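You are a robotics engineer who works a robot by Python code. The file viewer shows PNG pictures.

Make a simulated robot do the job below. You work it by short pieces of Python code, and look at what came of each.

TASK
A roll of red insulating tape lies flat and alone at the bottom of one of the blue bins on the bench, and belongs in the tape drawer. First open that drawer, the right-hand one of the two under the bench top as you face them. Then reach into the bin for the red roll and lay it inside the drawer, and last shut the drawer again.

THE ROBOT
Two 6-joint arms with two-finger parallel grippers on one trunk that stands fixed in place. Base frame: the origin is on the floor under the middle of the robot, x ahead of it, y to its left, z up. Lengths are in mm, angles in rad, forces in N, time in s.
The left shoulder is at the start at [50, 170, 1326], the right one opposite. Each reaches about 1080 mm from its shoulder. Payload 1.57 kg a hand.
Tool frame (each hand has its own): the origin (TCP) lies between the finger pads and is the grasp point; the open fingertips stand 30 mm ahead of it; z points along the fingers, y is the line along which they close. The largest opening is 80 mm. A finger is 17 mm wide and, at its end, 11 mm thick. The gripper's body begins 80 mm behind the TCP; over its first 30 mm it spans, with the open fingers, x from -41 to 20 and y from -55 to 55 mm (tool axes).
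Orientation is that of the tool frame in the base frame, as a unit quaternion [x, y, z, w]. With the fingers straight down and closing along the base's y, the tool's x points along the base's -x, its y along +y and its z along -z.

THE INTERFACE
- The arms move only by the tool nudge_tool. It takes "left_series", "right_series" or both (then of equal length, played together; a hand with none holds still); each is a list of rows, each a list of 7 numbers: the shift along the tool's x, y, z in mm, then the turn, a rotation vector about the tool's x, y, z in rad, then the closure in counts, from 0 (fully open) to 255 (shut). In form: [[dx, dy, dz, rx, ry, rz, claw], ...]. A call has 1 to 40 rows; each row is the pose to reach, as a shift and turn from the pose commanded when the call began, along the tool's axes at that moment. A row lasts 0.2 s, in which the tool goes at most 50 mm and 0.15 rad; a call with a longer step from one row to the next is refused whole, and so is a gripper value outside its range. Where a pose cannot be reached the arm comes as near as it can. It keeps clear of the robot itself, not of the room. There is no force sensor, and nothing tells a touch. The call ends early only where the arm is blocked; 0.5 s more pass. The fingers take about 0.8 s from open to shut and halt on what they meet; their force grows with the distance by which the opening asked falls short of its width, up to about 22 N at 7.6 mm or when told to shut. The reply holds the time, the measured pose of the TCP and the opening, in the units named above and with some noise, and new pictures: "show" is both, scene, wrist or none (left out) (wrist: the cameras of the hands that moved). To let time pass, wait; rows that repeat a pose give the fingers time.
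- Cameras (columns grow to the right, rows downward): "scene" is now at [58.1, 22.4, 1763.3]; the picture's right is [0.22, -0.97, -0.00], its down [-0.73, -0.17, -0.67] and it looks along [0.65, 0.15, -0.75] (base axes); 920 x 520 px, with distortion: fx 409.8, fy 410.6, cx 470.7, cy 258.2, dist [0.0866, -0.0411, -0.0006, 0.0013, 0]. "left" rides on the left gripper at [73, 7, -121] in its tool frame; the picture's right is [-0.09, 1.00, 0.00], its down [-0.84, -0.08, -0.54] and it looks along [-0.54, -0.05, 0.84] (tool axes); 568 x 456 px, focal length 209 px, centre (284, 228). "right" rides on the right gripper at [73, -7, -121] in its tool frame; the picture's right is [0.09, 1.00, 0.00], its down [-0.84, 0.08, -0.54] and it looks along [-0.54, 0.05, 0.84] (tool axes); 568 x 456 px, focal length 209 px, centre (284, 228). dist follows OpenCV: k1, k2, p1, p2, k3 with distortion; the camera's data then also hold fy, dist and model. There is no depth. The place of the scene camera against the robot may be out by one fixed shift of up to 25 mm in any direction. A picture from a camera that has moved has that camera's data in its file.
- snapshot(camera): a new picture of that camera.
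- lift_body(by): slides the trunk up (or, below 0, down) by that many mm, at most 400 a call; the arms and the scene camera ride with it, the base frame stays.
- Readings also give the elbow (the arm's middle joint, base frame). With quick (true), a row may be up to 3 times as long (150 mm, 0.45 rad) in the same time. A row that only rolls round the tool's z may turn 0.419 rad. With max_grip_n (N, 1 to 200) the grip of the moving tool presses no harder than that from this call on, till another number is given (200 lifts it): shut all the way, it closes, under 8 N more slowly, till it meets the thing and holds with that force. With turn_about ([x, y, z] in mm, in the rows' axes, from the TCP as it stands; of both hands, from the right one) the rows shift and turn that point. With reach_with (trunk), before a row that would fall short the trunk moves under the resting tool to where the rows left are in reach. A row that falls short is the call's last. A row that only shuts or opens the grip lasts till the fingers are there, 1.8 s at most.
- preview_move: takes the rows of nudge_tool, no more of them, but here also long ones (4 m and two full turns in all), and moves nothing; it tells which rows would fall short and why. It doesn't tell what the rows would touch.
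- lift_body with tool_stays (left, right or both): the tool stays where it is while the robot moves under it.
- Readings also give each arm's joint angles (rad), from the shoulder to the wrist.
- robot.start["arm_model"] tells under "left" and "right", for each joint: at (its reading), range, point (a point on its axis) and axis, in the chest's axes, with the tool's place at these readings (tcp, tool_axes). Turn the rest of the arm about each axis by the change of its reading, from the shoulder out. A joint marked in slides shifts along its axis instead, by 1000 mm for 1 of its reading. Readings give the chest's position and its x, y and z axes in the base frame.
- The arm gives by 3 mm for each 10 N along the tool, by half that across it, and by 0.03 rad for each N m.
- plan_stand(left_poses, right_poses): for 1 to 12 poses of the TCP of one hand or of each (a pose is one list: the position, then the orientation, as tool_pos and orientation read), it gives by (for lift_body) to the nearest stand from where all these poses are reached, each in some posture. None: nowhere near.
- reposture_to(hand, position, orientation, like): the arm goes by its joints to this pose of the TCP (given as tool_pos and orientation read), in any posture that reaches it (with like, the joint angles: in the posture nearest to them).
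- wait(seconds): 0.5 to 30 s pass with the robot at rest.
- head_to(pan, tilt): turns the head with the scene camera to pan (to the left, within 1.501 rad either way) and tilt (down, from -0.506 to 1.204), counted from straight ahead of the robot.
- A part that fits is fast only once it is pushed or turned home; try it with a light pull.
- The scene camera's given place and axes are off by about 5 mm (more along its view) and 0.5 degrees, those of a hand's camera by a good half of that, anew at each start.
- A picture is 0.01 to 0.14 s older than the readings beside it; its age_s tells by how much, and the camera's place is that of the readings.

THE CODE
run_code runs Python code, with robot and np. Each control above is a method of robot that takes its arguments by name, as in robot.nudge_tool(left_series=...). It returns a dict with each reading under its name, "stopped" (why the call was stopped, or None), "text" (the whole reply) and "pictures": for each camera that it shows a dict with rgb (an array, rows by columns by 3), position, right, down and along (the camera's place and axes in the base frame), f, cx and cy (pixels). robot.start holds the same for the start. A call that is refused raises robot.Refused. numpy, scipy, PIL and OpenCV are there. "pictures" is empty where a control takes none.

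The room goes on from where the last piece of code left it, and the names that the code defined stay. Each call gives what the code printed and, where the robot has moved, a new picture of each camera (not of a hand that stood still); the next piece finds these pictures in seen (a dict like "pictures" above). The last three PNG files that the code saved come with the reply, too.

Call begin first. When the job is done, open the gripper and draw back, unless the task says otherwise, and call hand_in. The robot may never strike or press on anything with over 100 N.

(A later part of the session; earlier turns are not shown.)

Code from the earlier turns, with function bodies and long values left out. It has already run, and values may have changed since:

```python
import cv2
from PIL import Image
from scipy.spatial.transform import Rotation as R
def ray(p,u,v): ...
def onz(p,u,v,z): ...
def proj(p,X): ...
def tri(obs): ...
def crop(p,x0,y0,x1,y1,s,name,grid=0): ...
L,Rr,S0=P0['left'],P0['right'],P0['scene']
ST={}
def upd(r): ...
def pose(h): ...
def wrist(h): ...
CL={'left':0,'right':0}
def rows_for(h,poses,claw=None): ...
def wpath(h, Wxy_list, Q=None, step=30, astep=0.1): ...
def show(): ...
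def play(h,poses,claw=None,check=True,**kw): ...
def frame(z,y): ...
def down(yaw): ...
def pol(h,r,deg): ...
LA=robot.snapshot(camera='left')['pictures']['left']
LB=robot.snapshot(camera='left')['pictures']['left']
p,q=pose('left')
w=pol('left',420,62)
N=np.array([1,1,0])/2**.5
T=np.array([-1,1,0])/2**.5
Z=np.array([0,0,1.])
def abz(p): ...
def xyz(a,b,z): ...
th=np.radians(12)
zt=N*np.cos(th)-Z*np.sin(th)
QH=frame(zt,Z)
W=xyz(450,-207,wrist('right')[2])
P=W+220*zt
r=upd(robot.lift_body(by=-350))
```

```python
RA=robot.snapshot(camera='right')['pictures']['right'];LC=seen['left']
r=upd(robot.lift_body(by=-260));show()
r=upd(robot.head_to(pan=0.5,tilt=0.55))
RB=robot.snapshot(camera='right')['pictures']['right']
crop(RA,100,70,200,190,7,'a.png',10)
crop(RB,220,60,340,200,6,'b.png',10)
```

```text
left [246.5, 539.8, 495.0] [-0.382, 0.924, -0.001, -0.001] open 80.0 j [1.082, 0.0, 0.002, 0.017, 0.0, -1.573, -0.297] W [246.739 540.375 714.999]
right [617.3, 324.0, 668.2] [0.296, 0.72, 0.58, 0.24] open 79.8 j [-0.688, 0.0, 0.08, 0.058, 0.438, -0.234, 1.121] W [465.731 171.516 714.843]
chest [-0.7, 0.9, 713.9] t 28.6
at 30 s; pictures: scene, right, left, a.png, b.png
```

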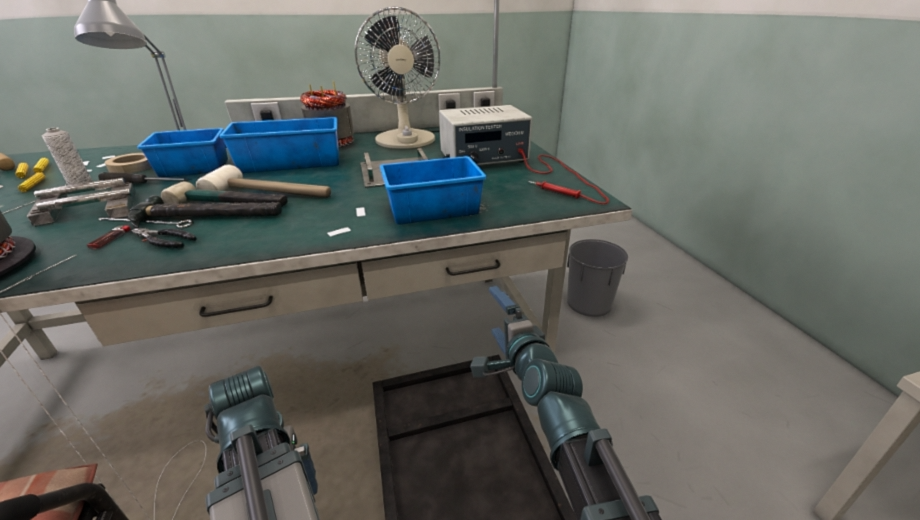

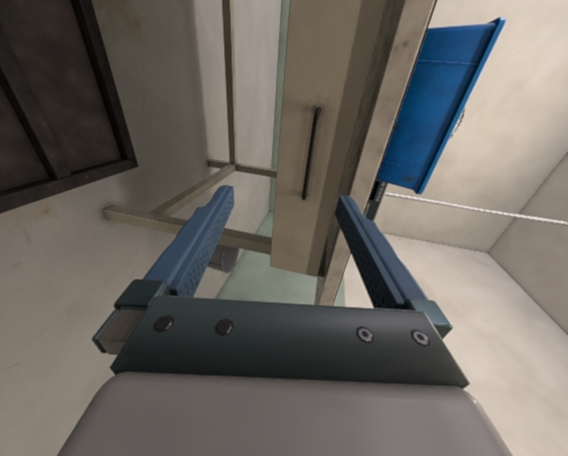

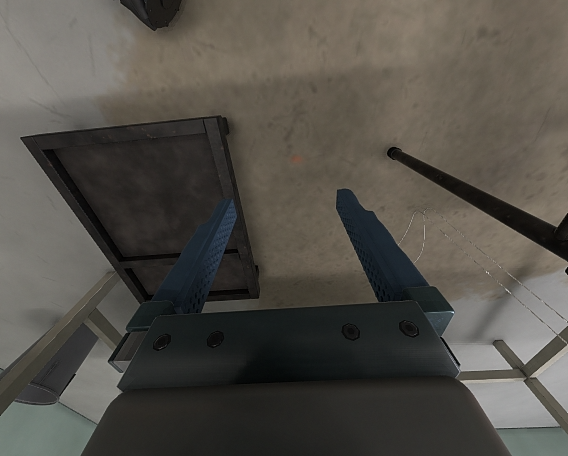

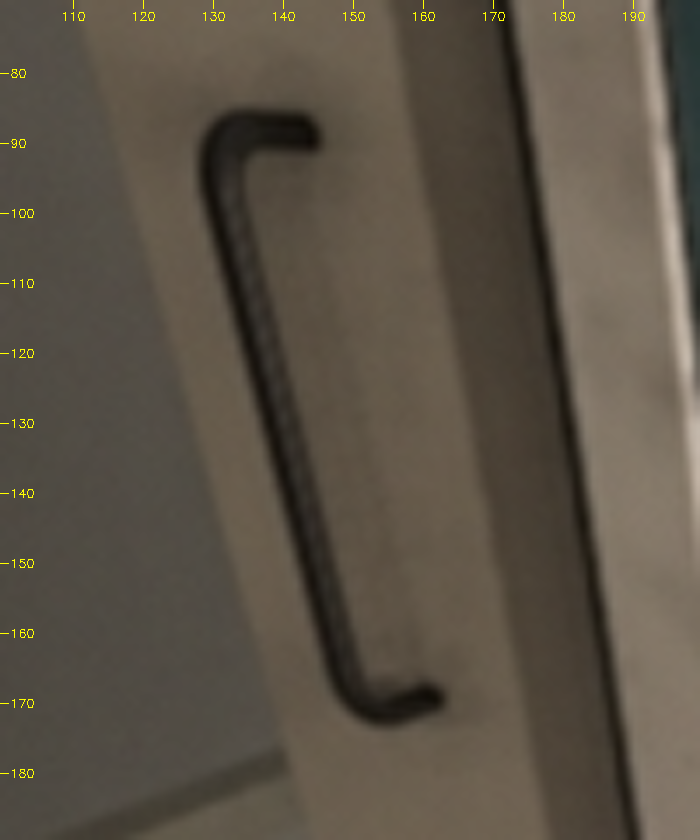

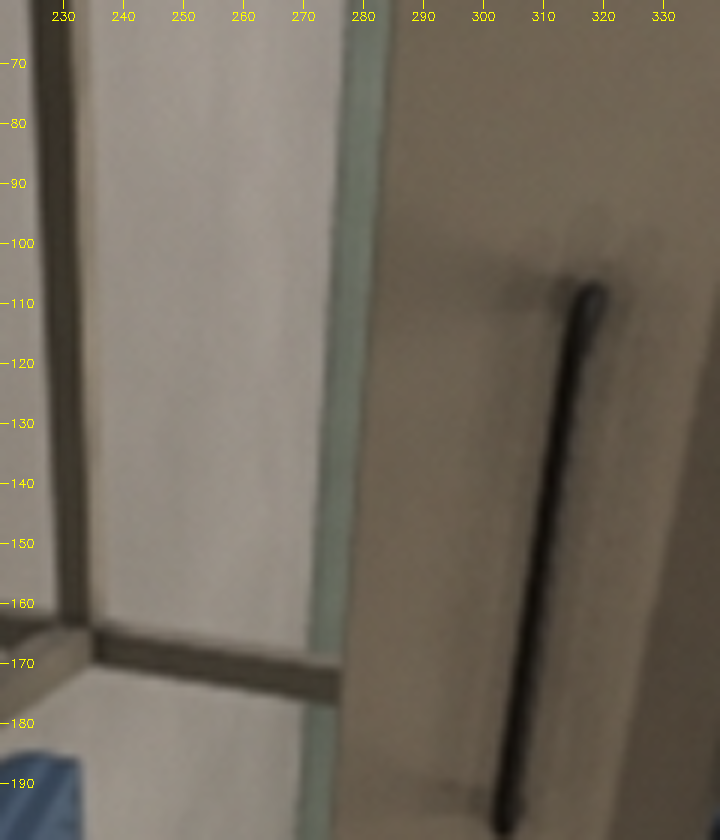

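```python
def plane(p,a,b):
    o,d1=ray(p,*a);_,d2=ray(p,*b);n=np.cross(d1,d2);n/=np.linalg.norm(n);return n,n@o
def line_at_b(pls,b):
    A=np.array([n for n,c in pls]+[T]);y=np.array([c for n,c in pls]+[b]);return abz(np.linalg.lstsq(A,y,rcond=None)[0])
pA=plane(RA,(132.3,100),(147.2,160));pB=plane(RB,(315.3,120),(304.3,190))
for b in(-160,-207,-250):print(line_at_b([pA,pB],b))
zb=line_at_b([pA,pB],-207)[2]
print('feet',abz(onz(RA,143,88.7,zb)),abz(onz(RA,161,169.3,zb)))
print('ends',abz(onz(RA,131,90,zb)),abz(onz(RA,150,171,zb)))
print(abz(pose('right')[0]))
r=play('right',wpath('right',[xyz(530,-207,0)]),claw=130,show='both');show();RC=robot.snapshot(camera='right')['pictures']['right']
crop(RC,220,60,360,240,5,'b.png',10)
```

```text
[ 840.9   -160.     664.743]
[ 840.592 -207.     664.726]
[ 840.309 -250.     664.711]
feet [ 865.504 -147.266  664.726] [ 865.369 -267.821  664.726]
ends [ 843.015 -149.647  664.726] [ 840.338 -263.725  664.726]
[ 665.6   -207.394  668.   ]
left [246.5, 539.9, 494.9] [-0.382, 0.924, -0.001, -0.001] open 80.0 j [1.082, 0.0, 0.002, 0.017, 0.0, -1.573, -0.297] W [246.739 540.475 714.899]
right [671.9, 380.9, 667.7] [0.296, 0.72, 0.58, 0.24] open 38.9 j [-0.703, 0.0, 0.119, 0.096, 0.375, -0.229, 1.183] W [520.331 228.416 714.343]
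chest [-0.6, 0.9, 713.9] t 31.6
at 32 s; pictures: scene, right, b.png
```

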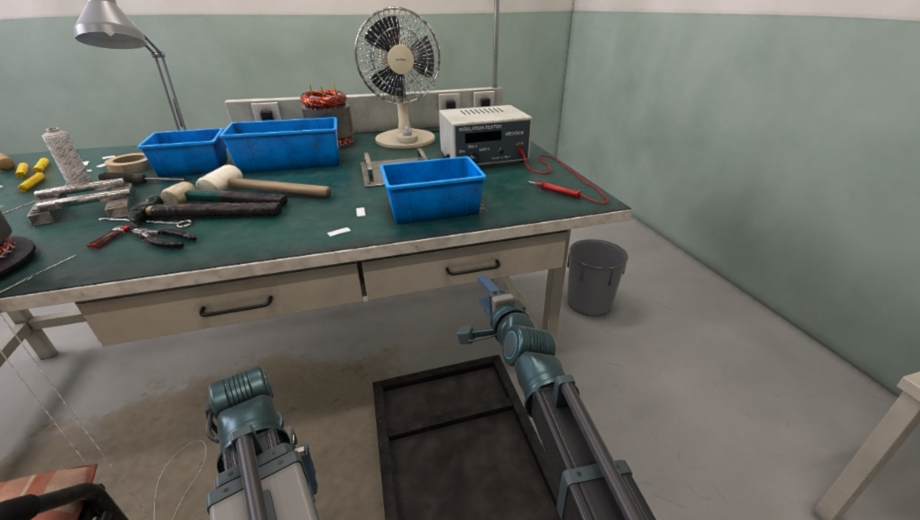

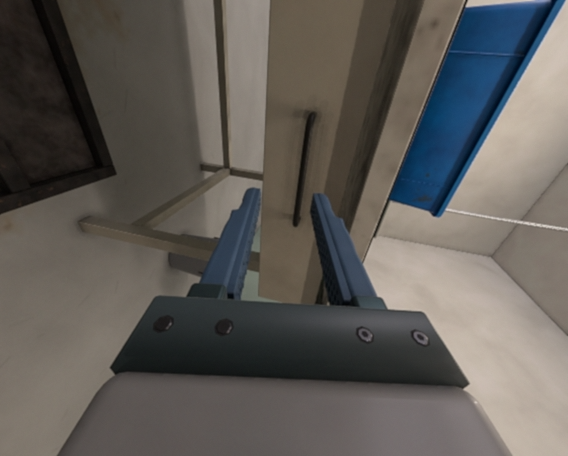

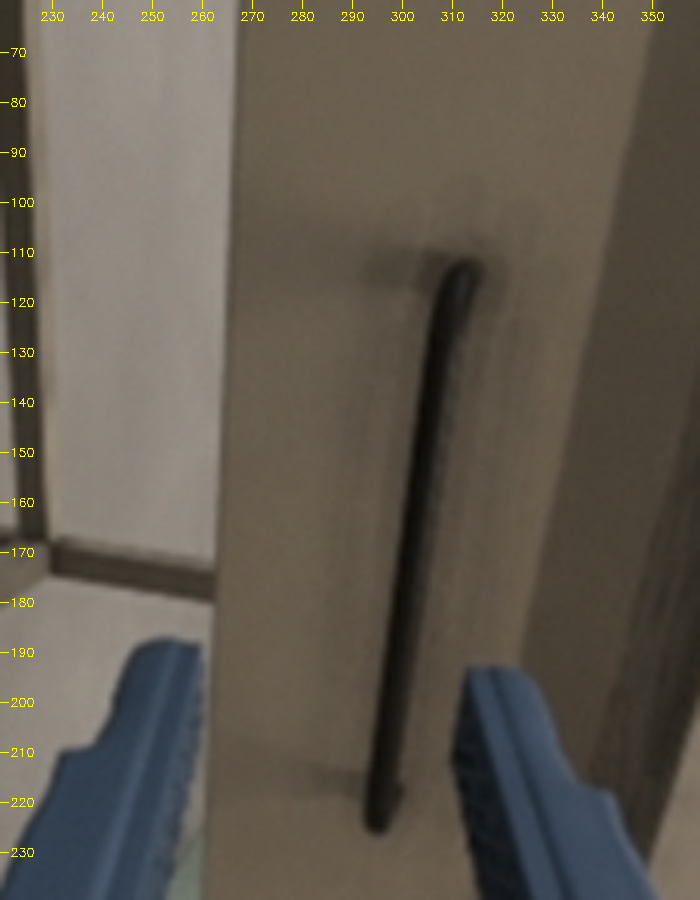

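```python
pC=plane(RC,(308.3,130),(296,210))
print(line_at_b([pA,pC],-207), abz(pose('right')[0]))
r=play('right',wpath('right',[xyz(588,-207,0)],step=20),claw=160,show='both');show();RD=robot.snapshot(camera='right')['pictures']['right']
print(abz(pose('right')[0]),[proj(RD,xyz(840.6,b,664.7)) for b in(-160,-207,-250)])
crop(RD,220,90,360,270,5,'b.png',10)
```

```text
[ 842.593 -207.     662.809] [ 744.442 -205.768  667.7  ]
left [246.5, 539.8, 494.9] [-0.382, 0.924, -0.001, -0.001] open 80.0 j [1.082, 0.0, 0.002, 0.017, 0.0, -1.573, -0.297] W [246.739 540.375 714.899]
right [713.0, 422.4, 669.4] [0.296, 0.72, 0.58, 0.24] open 29.9 j [-0.709, 0.0, 0.148, 0.126, 0.353, -0.225, 1.208] W [561.431 269.916 716.043]
chest [-0.6, 1.0, 713.9] t 32.9
[ 802.849 -205.485  669.4  ] [array([297.812, 140.294]), array([290.468, 200.006]), array([285.389, 241.297])]
at 33 s; pictures: scene, right, b.png
```

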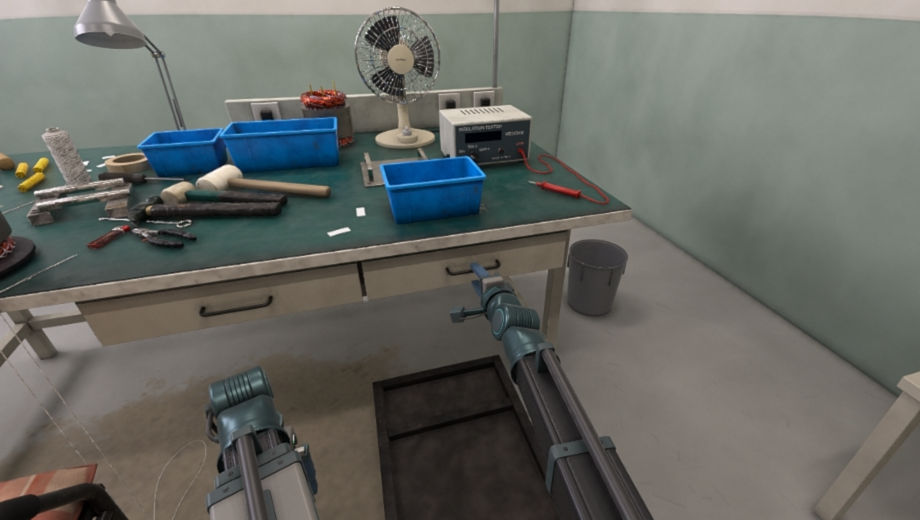

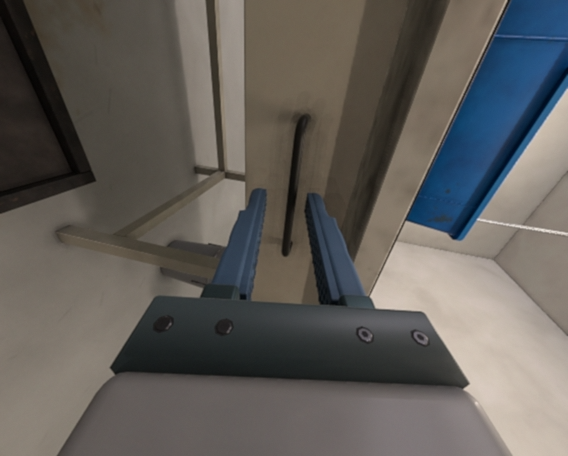

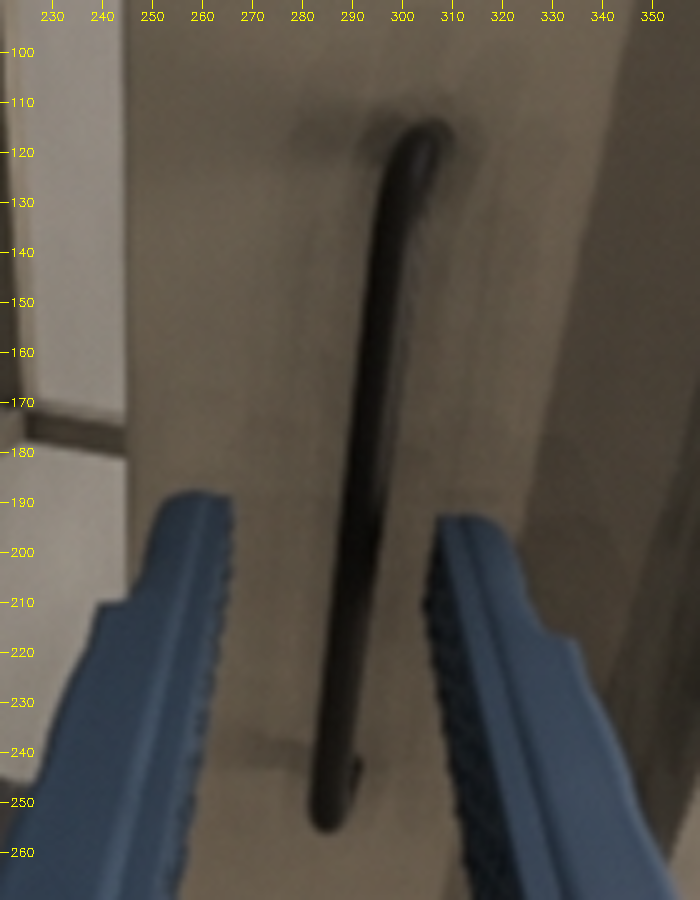

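```python
r=play('right',wpath('right',[xyz(612,-207,0)],step=10),show='both');show();RE=robot.snapshot(camera='right')['pictures']['right']
print(abz(pose('right')[0]),[proj(RE,xyz(840.6,b,664.7)) for b in(-160,-207,-250)])
p,q=pose('right');print('axis pt',proj(RE,p+q.apply([0,0,14])),proj(RE,p+q.apply([8,0,30])))
crop(RE,220,100,360,280,5,'b.png',10)
```

```text
left [246.5, 539.8, 494.9] [-0.382, 0.924, -0.001, -0.001] open 80.0 j [1.082, 0.0, 0.002, 0.017, 0.0, -1.573, -0.297] W [246.739 540.375 714.899]
right [730.9, 438.3, 667.4] [0.296, 0.72, 0.58, 0.24] open 29.9 j [-0.71, 0.0, 0.161, 0.138, 0.351, -0.225, 1.21] W [579.331 285.816 714.043]
chest [-0.6, 1.0, 713.9] t 34.0
[ 826.749 -206.899  667.4  ] [array([291.169, 144.904]), array([283.902, 211.746]), array([279.065, 256.235])]
axis pt [283.519 211.614] [284.422 192.873]
at 34 s; pictures: scene, right, b.png
```

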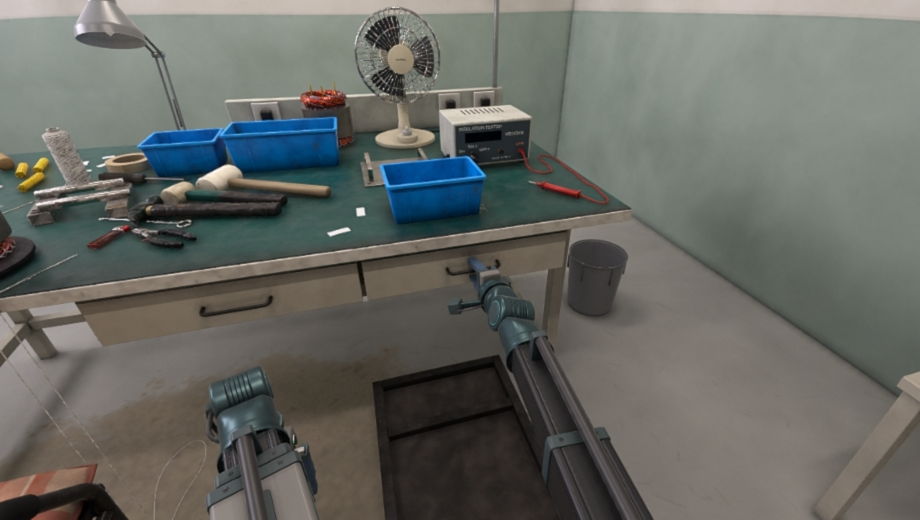

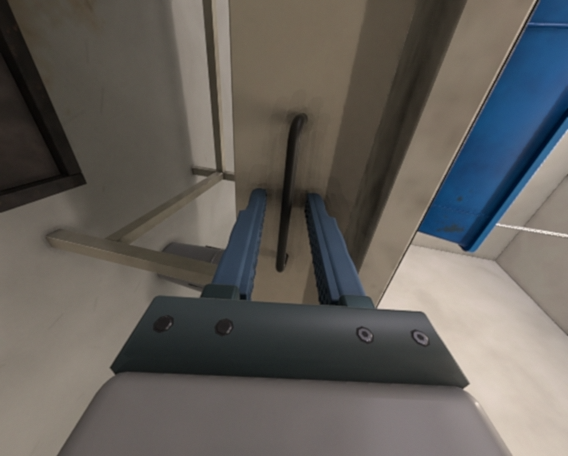

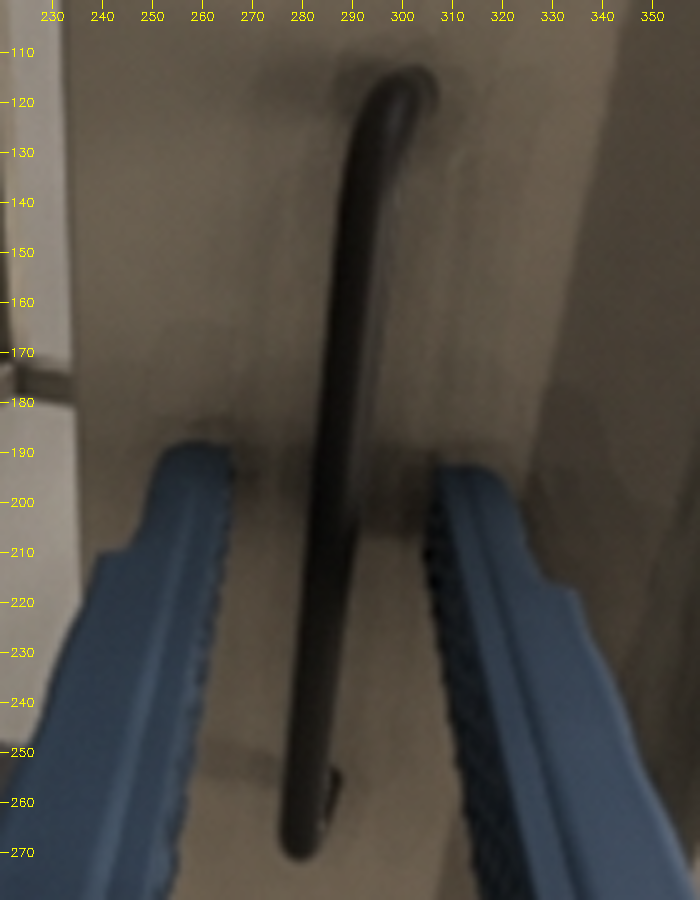

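```python
def grip(h,c,n=2,**kw):
    CL[h]=c
    return upd(robot.nudge_tool(**{h+'_series':[[0,0,0,0,0,0,c]]*n},**kw))
def slide(h,d,step=10,ease=True,**kw):
    p,q=pose(h);d=np.array(d,float);n=max(1,int(np.ceil(np.linalg.norm(d)/step)))
    ts=np.arange(1,n+1)/n
    if ease and n>=3:
        n2=n+2;w=np.ones(n2);w[0]=w[-1]=0.35;w[1]=w[-2]=0.7;ts=np.cumsum(w)/w.sum()
    return play(h,[(p+d*t,q) for t in ts],**kw)
r=grip('right',255,3);show()
r=slide('right',-30*N,step=5,show='both');show();print(abz(pose('right')[0]))
```

```text
left [246.6, 539.8, 494.7] [-0.382, 0.924, -0.001, -0.001] open 80.0 j [1.082, 0.0, 0.002, 0.017, 0.0, -1.573, -0.297] W [246.839 540.375 714.699]
right [731.4, 437.3, 667.6] [0.296, 0.72, 0.58, 0.24] open 7.8 j [-0.71, 0.0, 0.161, 0.138, 0.349, -0.225, 1.211] W [579.831 284.816 714.243]
chest [-0.4, 1.1, 713.9] t 35.7
left [246.9, 539.8, 494.5] [-0.382, 0.924, 0.0, -0.001] open 80.0 j [1.082, 0.0, 0.002, 0.016, 0.0, -1.573, -0.297] W [247.307 539.968 714.5  ]
right [727.5, 433.4, 667.5] [0.296, 0.718, 0.582, 0.24] open 7.8 j [-0.709, 0.0, 0.155, 0.134, 0.358, -0.223, 1.203] W [575.798 280.71  713.024]
chest [1.3, 2.5, 714.9] t 36.6
[ 820.88 -207.96  667.5 ]
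at 37 s; pictures: scene, right
```

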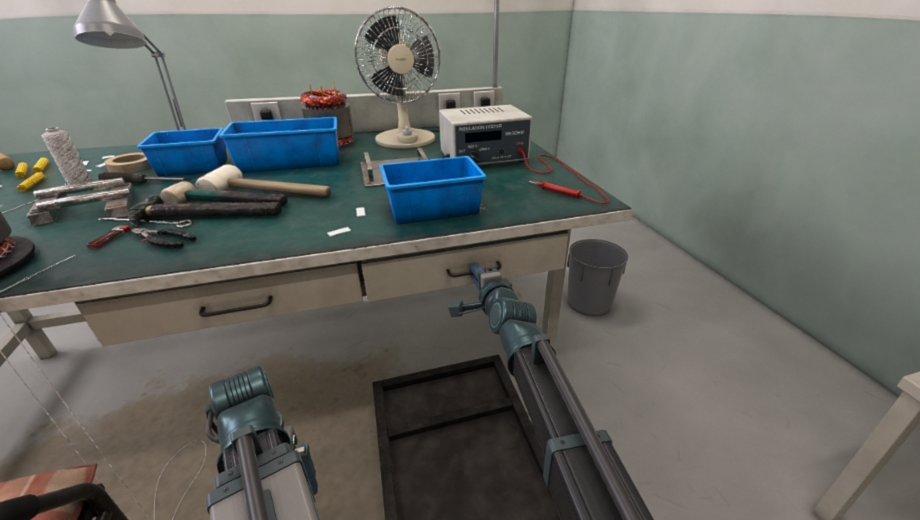

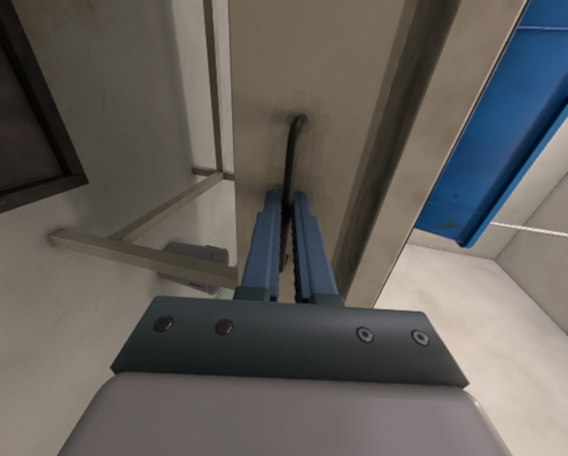

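```python
print(r['text'])
r=upd(robot.wait(seconds=1));show();print(abz(pose('right')[0]))
S6=robot.snapshot(camera='scene')['pictures']['scene']
crop(S6,340,210,600,340,4,'a.png',20)
```

```text
time_s: 36.6
left_tool_pos: [246.9, 539.8, 494.5]
left_orientation: [-0.382, 0.924, 0.0, -0.001]
left_opening: 80.0
left_joint angles: [1.082, 0.0, 0.002, 0.016, 0.0, -1.573, -0.297]
left_elbow: [199.2, 453.2, 712.5]
right_tool_pos: [727.5, 433.4, 667.5]
right_orientation: [0.296, 0.718, 0.582, 0.24]
right_opening: 7.8
right_joint angles: [-0.709, 0.0, 0.155, 0.134, 0.358, -0.223, 1.203]
right_elbow: [496.9, 213.9, 717.4]
right hand out of reach, approached as far as the arm can: row 4 (row 4: the arm can't take that pose from this posture; short by 5.0 mm and 0.0 rad)
right joints allow a turn about the tool's z of: [1.745, -4.189]
trunk travel left (down, up): [-221.0, 749.0]
chest position: [1.3, 2.5, 714.9]
chest axes: [[1.0, 0.0, -0.0013], [0.0, 1.0, -0.0016], [0.0013, 0.0016, 1.0]]
head pan, tilt: [0.499, 0.55]
left [246.6, 539.8, 494.5] [-0.382, 0.924, -0.001, -0.001] open 80.0 j [1.082, 0.0, 0.002, 0.017, 0.0, -1.573, -0.297] W [246.839 540.375 714.499]
right [727.5, 433.4, 667.5] [0.296, 0.718, 0.582, 0.24] open 7.8 j [-0.71, 0.0, 0.155, 0.134, 0.356, -0.223, 1.206] W [575.798 280.71  713.024]
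chest [1.2, 2.5, 714.9] t 37.6
[ 820.88 -207.96  667.5 ]
at 38 s; pictures: scene, a.png
```

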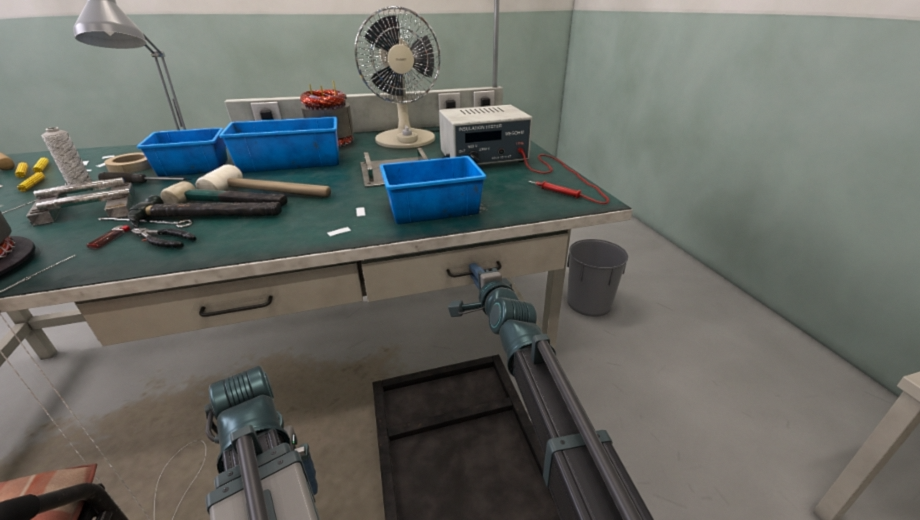

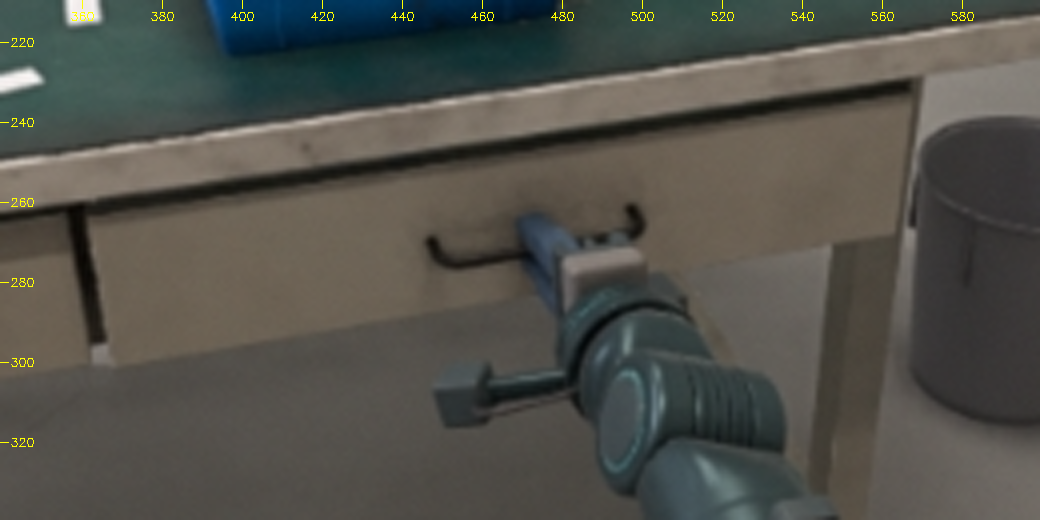

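```python
def extra(r):
    for l in r['text'].split('\n'):
        if any(w in l for w in('reach','short','block','stop','back')): print('!!',l)
_upd=upd
def upd(r):
    extra(r);return _upd(r)
p,q=pose('right')
print(robot.preview_move(right_series=rows_for('right',[(p-N*d,q) for d in range(5,205,5)]))['text'])
r=slide('right',-30*N,step=5,show='both');show();print(abz(pose('right')[0]),ST['chest axes'])
```

```text
every row is in reach
left [246.8, 539.9, 494.5] [-0.382, 0.924, -0.001, -0.001] open 80.0 j [1.082, 0.0, 0.002, 0.017, 0.0, -1.573, -0.297] W [247.039 540.475 714.499]
right [705.2, 411.2, 667.8] [0.296, 0.718, 0.582, 0.24] open 7.8 j [-0.707, 0.0, 0.141, 0.119, 0.372, -0.225, 1.189] W [553.498 258.51  713.324]
chest [1.2, 2.4, 714.9] t 39.5
[ 789.414 -207.889  667.8  ] [[1.0, 0.0, -0.0013], [0.0, 1.0, -0.0016], [0.0013, 0.0016, 1.0]]
at 40 s; pictures: scene, right
```

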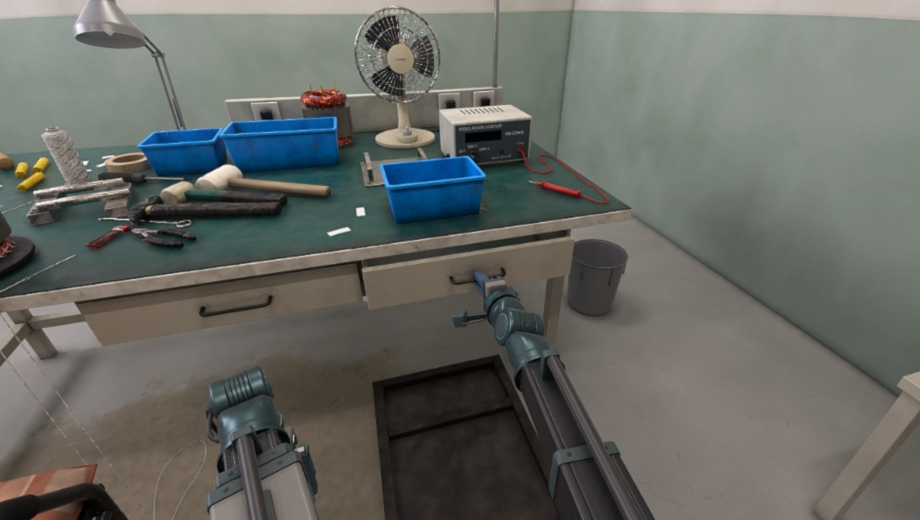

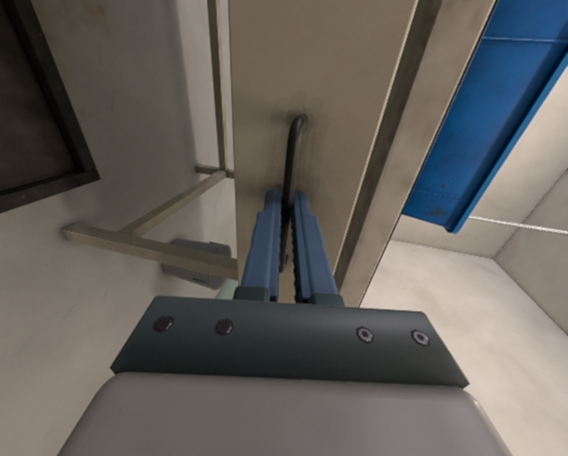

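```python
r=slide('right',-110*N,step=8,show='both');show();print(abz(pose('right')[0]),ST['chest axes'])
```

```text
left [247.9, 540.6, 493.5] [-0.382, 0.924, 0.0, -0.001] open 80.0 j [1.082, 0.0, 0.002, 0.017, 0.0, -1.573, -0.297] W [248.307 540.768 713.5  ]
right [626.4, 333.5, 667.4] [0.298, 0.718, 0.58, 0.243] open 7.8 j [-0.693, 0.0, 0.086, 0.065, 0.403, -0.229, 1.154] W [473.548 182.095 713.364]
chest [1.4, 2.5, 714.9] t 43.2
[ 678.752 -207.112  667.4  ] [[1.0, 0.0, -0.0016], [0.0, 1.0, -0.0017], [0.0016, 0.0017, 1.0]]
at 43 s; pictures: scene, right
```

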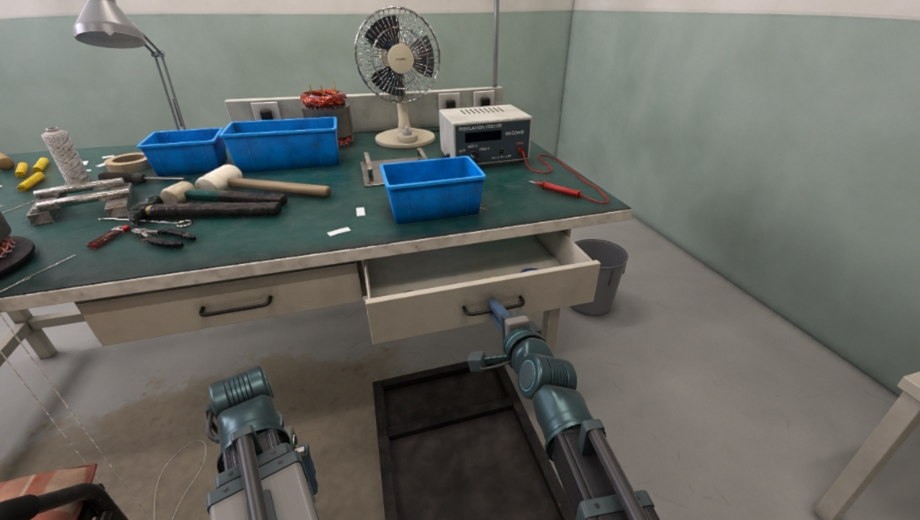

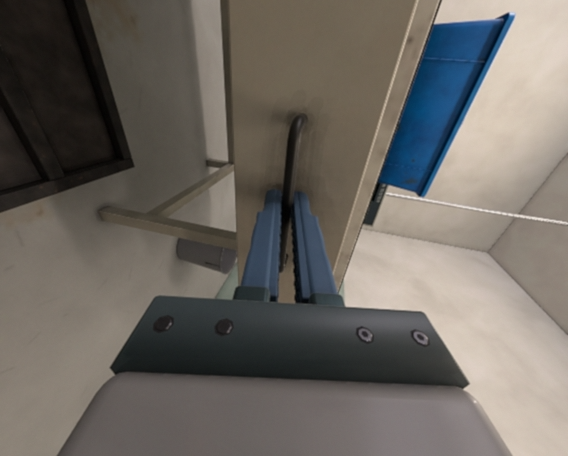

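```python
r=slide('right',-60*N,step=5,show='both');show();print(abz(pose('right')[0]),ST['chest axes'])
```

```text
left [247.7, 540.6, 493.6] [-0.382, 0.924, -0.001, -0.001] open 80.0 j [1.082, 0.0, 0.002, 0.017, 0.0, -1.573, -0.297] W [247.939 541.175 713.599]
right [584.8, 291.7, 667.5] [0.297, 0.719, 0.58, 0.242] open 7.8 j [-0.681, 0.0, 0.056, 0.035, 0.445, -0.234, 1.112] W [432.467 139.856 713.739]
chest [1.2, 2.4, 714.9] t 46.2
[ 619.779 -207.253  667.5  ] [[1.0, 0.0001, -0.0013], [-0.0001, 1.0, -0.0016], [0.0013, 0.0016, 1.0]]
at 46 s; pictures: scene, right
```

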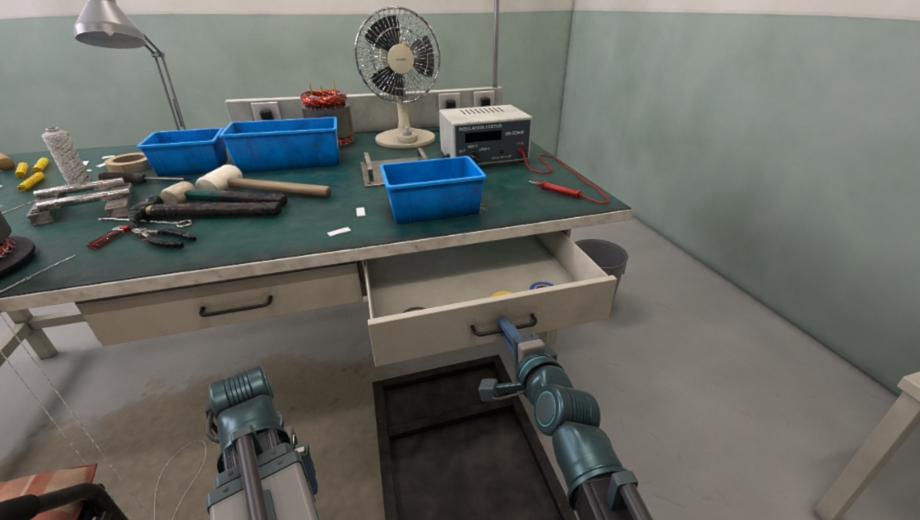

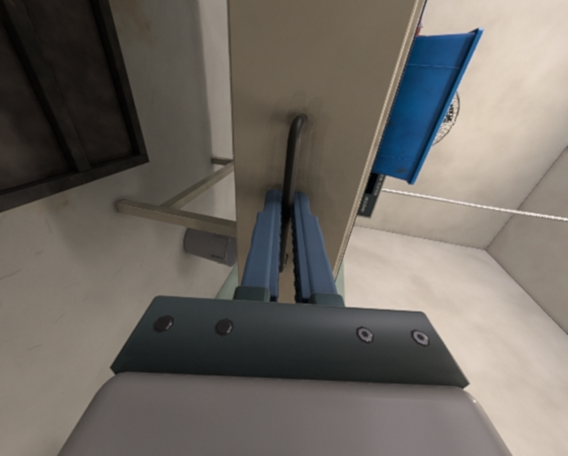

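```python
r=grip('right',150,3)
r=slide('right',-45*N,step=8,show='none');show();print(abz(pose('right')[0]),ST['chest axes'])
```

```text
left [246.2, 540.9, 494.0] [-0.382, 0.924, -0.002, -0.001] open 80.0 j [1.082, 0.0, 0.002, 0.017, 0.0, -1.573, -0.297] W [246.27  541.881 713.998]
right [551.0, 257.9, 669.0] [0.297, 0.718, 0.582, 0.243] open 33.0 j [-0.67, 0.0, 0.031, 0.01, 0.489, -0.236, 1.066] W [398.405 106.019 714.243]
chest [0.2, 0.6, 714.8] t 49.7
[ 571.979 -207.253  669.   ] [[1.0, 0.0, -0.0005], [0.0, 1.0, -0.001], [0.0005, 0.001, 1.0]]
at 50 s; pictures: scene, right
```

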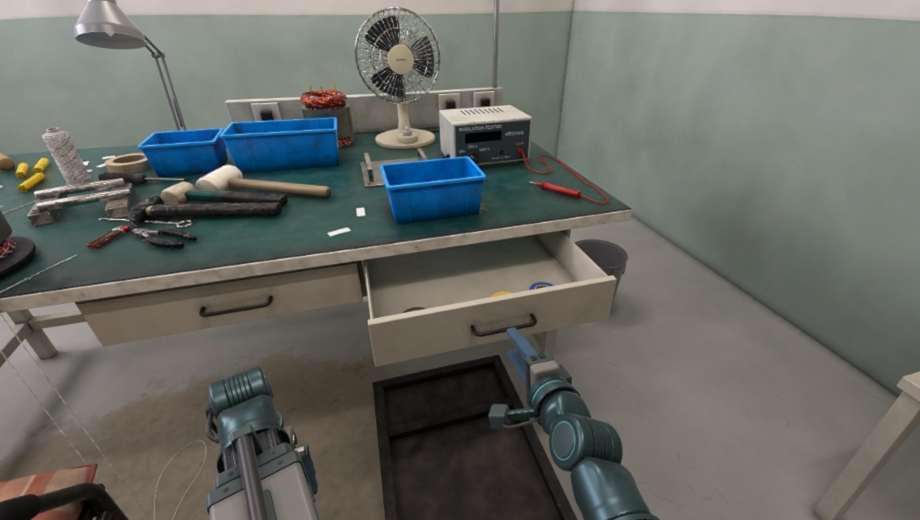

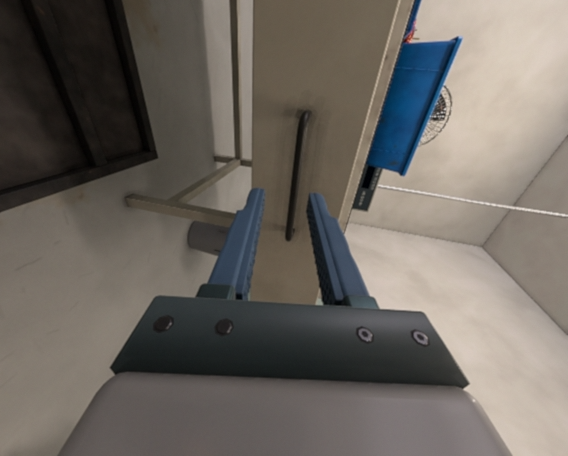

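```python
upd(robot.lift_body(by=400));upd(robot.lift_body(by=110))
p,q=pose('right');s=np.array([50,-170,0.]);ps=[]
for a in np.linspace(0,-35,15)[1:]:
    Rz=R.from_euler('z',a,degrees=True);ps.append((s+Rz.apply(p-s),Rz*q))
r=play('right',ps,show='none');show()
r=upd(robot.head_to(pan=0.55,tilt=0.85));S7=r['pictures']['scene']
```

```text
!! right hand out of reach, approached as far as the arm can: row 14 (row 14: the arm can't take that pose from this posture; short by 10.0 mm and 0.017 rad)
left [246.3, 539.3, 1004.0] [-0.382, 0.924, -0.002, -0.001] open 80.0 j [1.082, 0.0, 0.002, 0.017, 0.0, -1.573, -0.297] W [ 246.37   540.281 1223.998]
right [703.1, -98.4, 1175.9] [0.498, 0.601, 0.482, 0.398] open 33.0 j [-0.068, 0.0, 0.03, 0.012, 0.501, -0.25, 1.059] W [ 492.223 -138.653 1223.968]
chest [1.5, 0.5, 1224.8] t 60.5
at 62 s; pictures: scene, right, left
```

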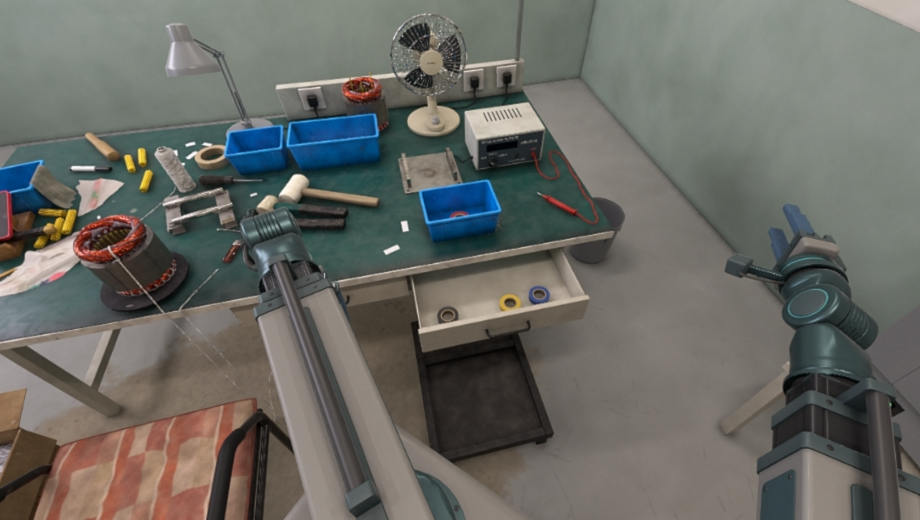

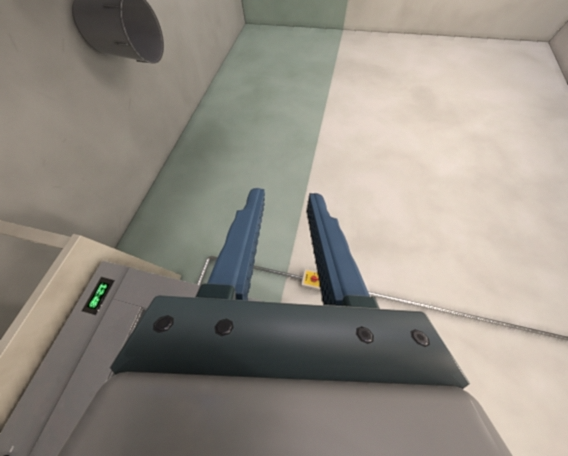

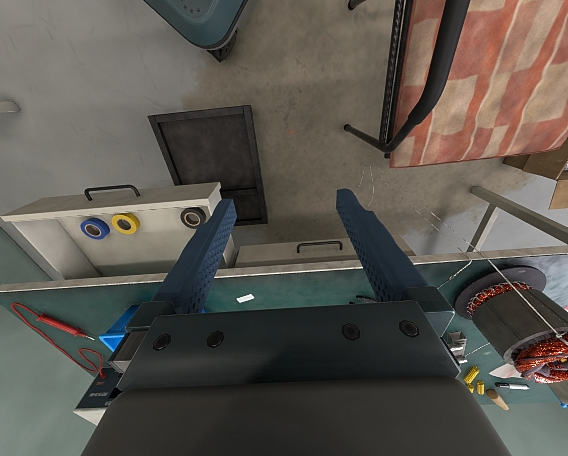

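```python
LD=robot.snapshot(camera='left')['pictures']['left']
QD=down(np.radians(45))
r=play('left',wpath('left',[xyz(770,-140,0)],QD),show='none');show()
LE=robot.snapshot(camera='left')['pictures']['left']
Image.fromarray(cv2.resize(LE['rgb'],None,fx=2,fy=2,interpolation=cv2.INTER_CUBIC)).save('c.png')
crop(LD,0,170,250,300,4,'a.png',10)
crop(LE,130,90,400,240,4,'b.png',10)
```

```text
!! left hand out of reach, approached as far as the arm can: row 3 (row 3: the arm can't take that pose from this posture; short by 11.0 mm and 0.0 rad)
left [323.2, 523.3, 1004.7] [-0.384, 0.924, 0.002, -0.003] open 80.0 j [0.915, 0.0, 0.016, 0.03, -0.003, -1.574, -0.127] W [ 324.756  522.994 1224.694]
right [703.5, -100.5, 1176.7] [0.498, 0.601, 0.482, 0.398] open 33.0 j [-0.068, 0.0, 0.03, 0.012, 0.497, -0.25, 1.063] W [ 492.623 -140.753 1224.768]
chest [1.1, -0.3, 1224.9] t 62.6
at 63 s; pictures: scene, left, c.png, a.png, b.png
```

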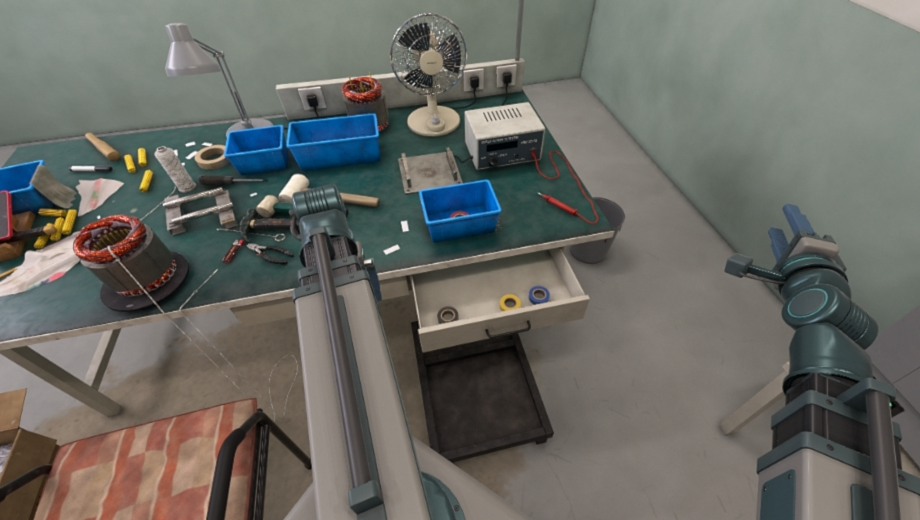

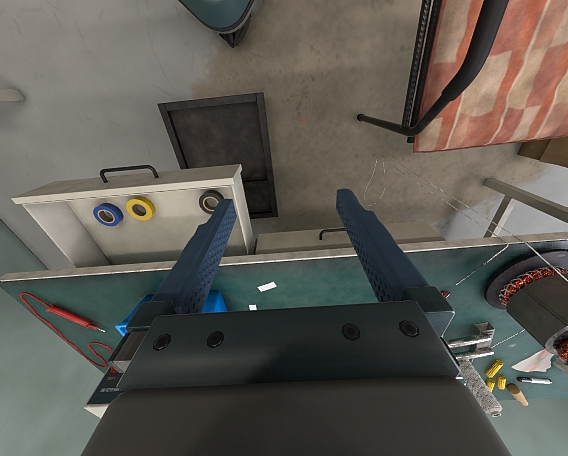

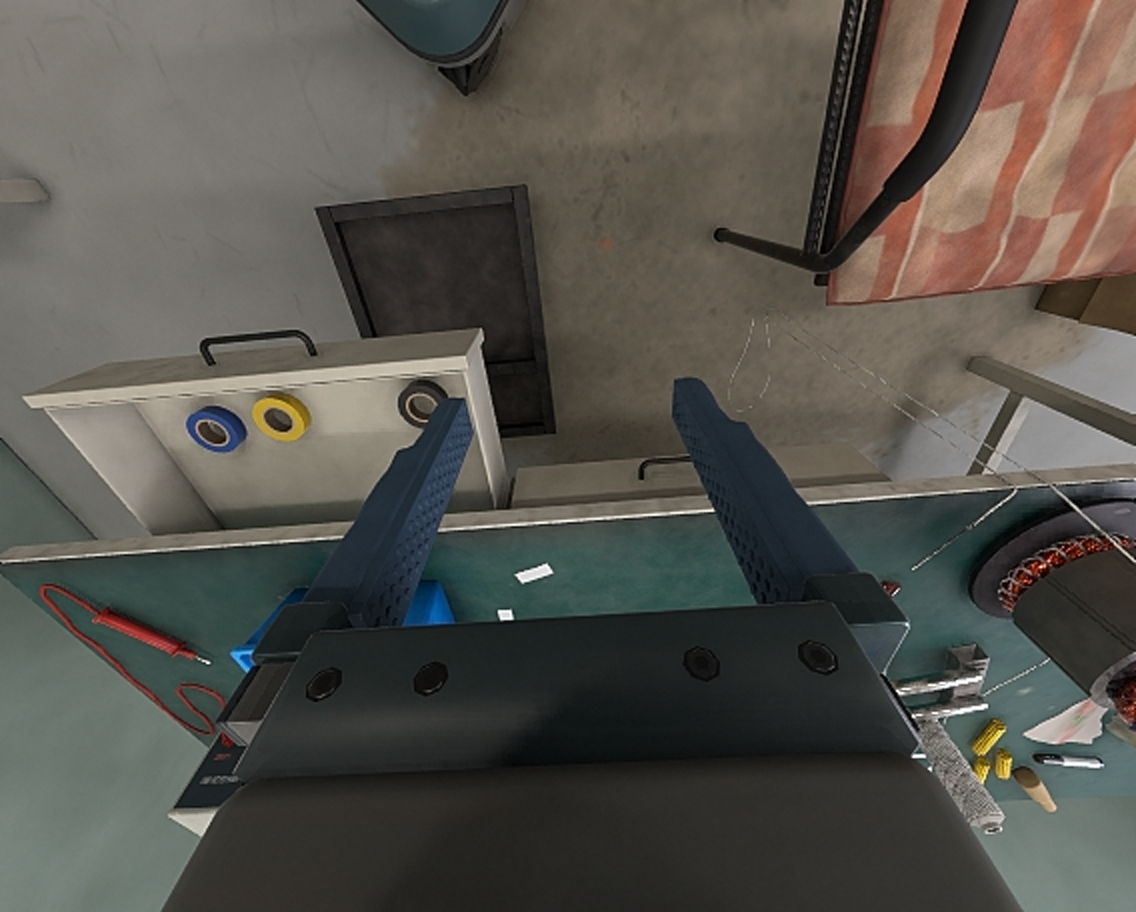

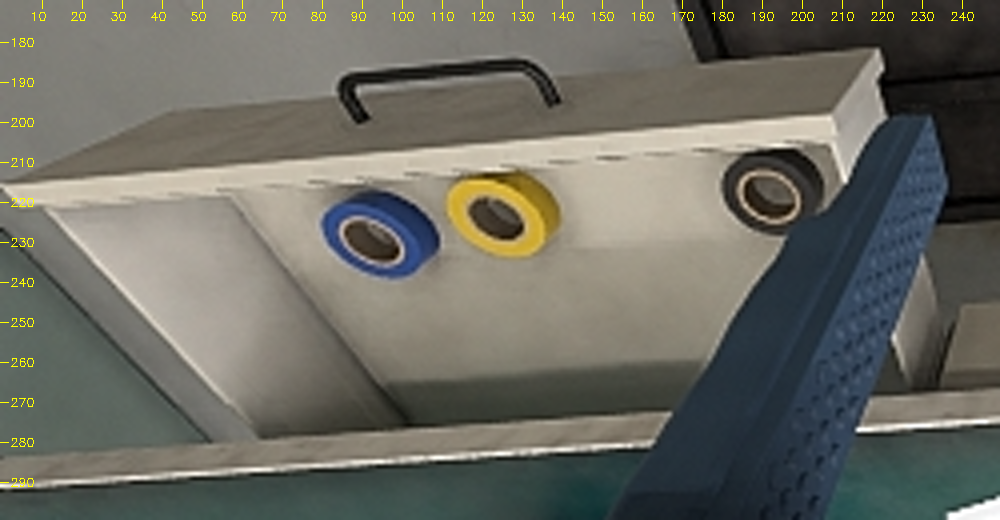

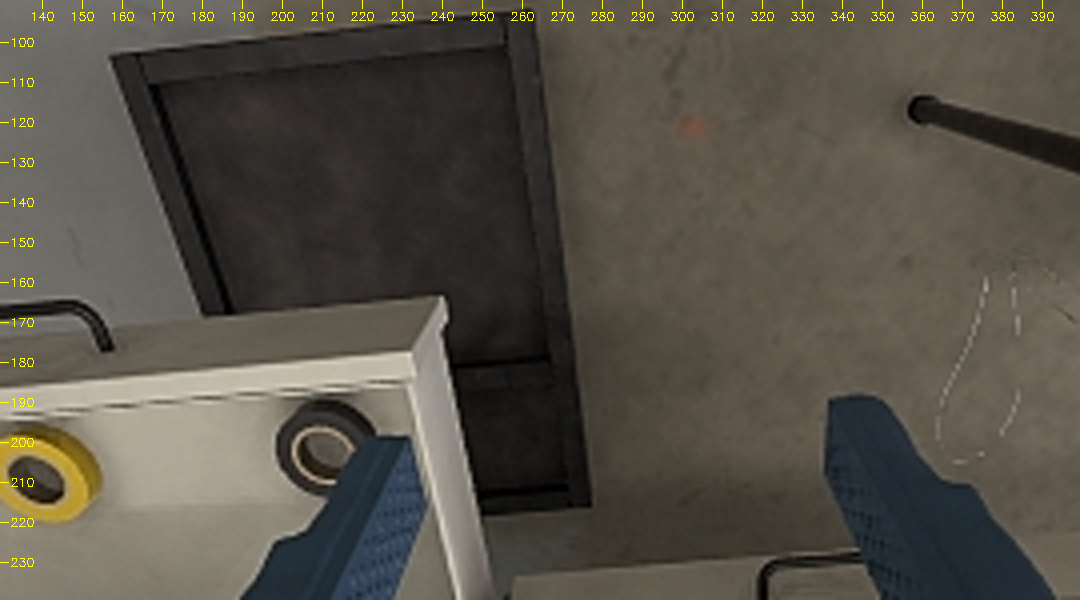

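```python
def goto(h,xy,Q=None,step=25,tol=2.0,tries=8):
    for i in range(tries):
        p,q=pose(h);W=wrist(h);Qt=q if Q is None else Q
        e=np.linalg.norm(W[:2]-np.array(xy[:2]));ea=(q.inv()*Qt).magnitude()
        if e<tol and ea<0.01: break
        r=play(h,wpath(h,[xy],Q,step=step),check=False,show='none')
        if r.get('stopped'): print('stop');break
    print(h,'at abz',abz(pose(h)[0]),'q',ST[h+'_orientation'],'j',ST[h+'_joint angles'],'tries',i)
goto('left',xyz(770,-140,0),QD)
LE=robot.snapshot(camera='left')['pictures']['left']
crop(LE,130,90,400,240,4,'b.png',10)
```

```text
!! left hand out of reach, approached as far as the arm can: row 6 (row 6: the arm can't take that pose from this posture; short by 26.0 mm and 0.0 rad)
left at abz [ 770.322 -137.886 1003.3  ] q [-0.382, 0.924, 0.001, -0.001] j [0.436, 0.0, 0.12, 0.133, 0.0, -1.571, 0.347] tries 7
at 70 s; pictures: scene, left, b.png
```

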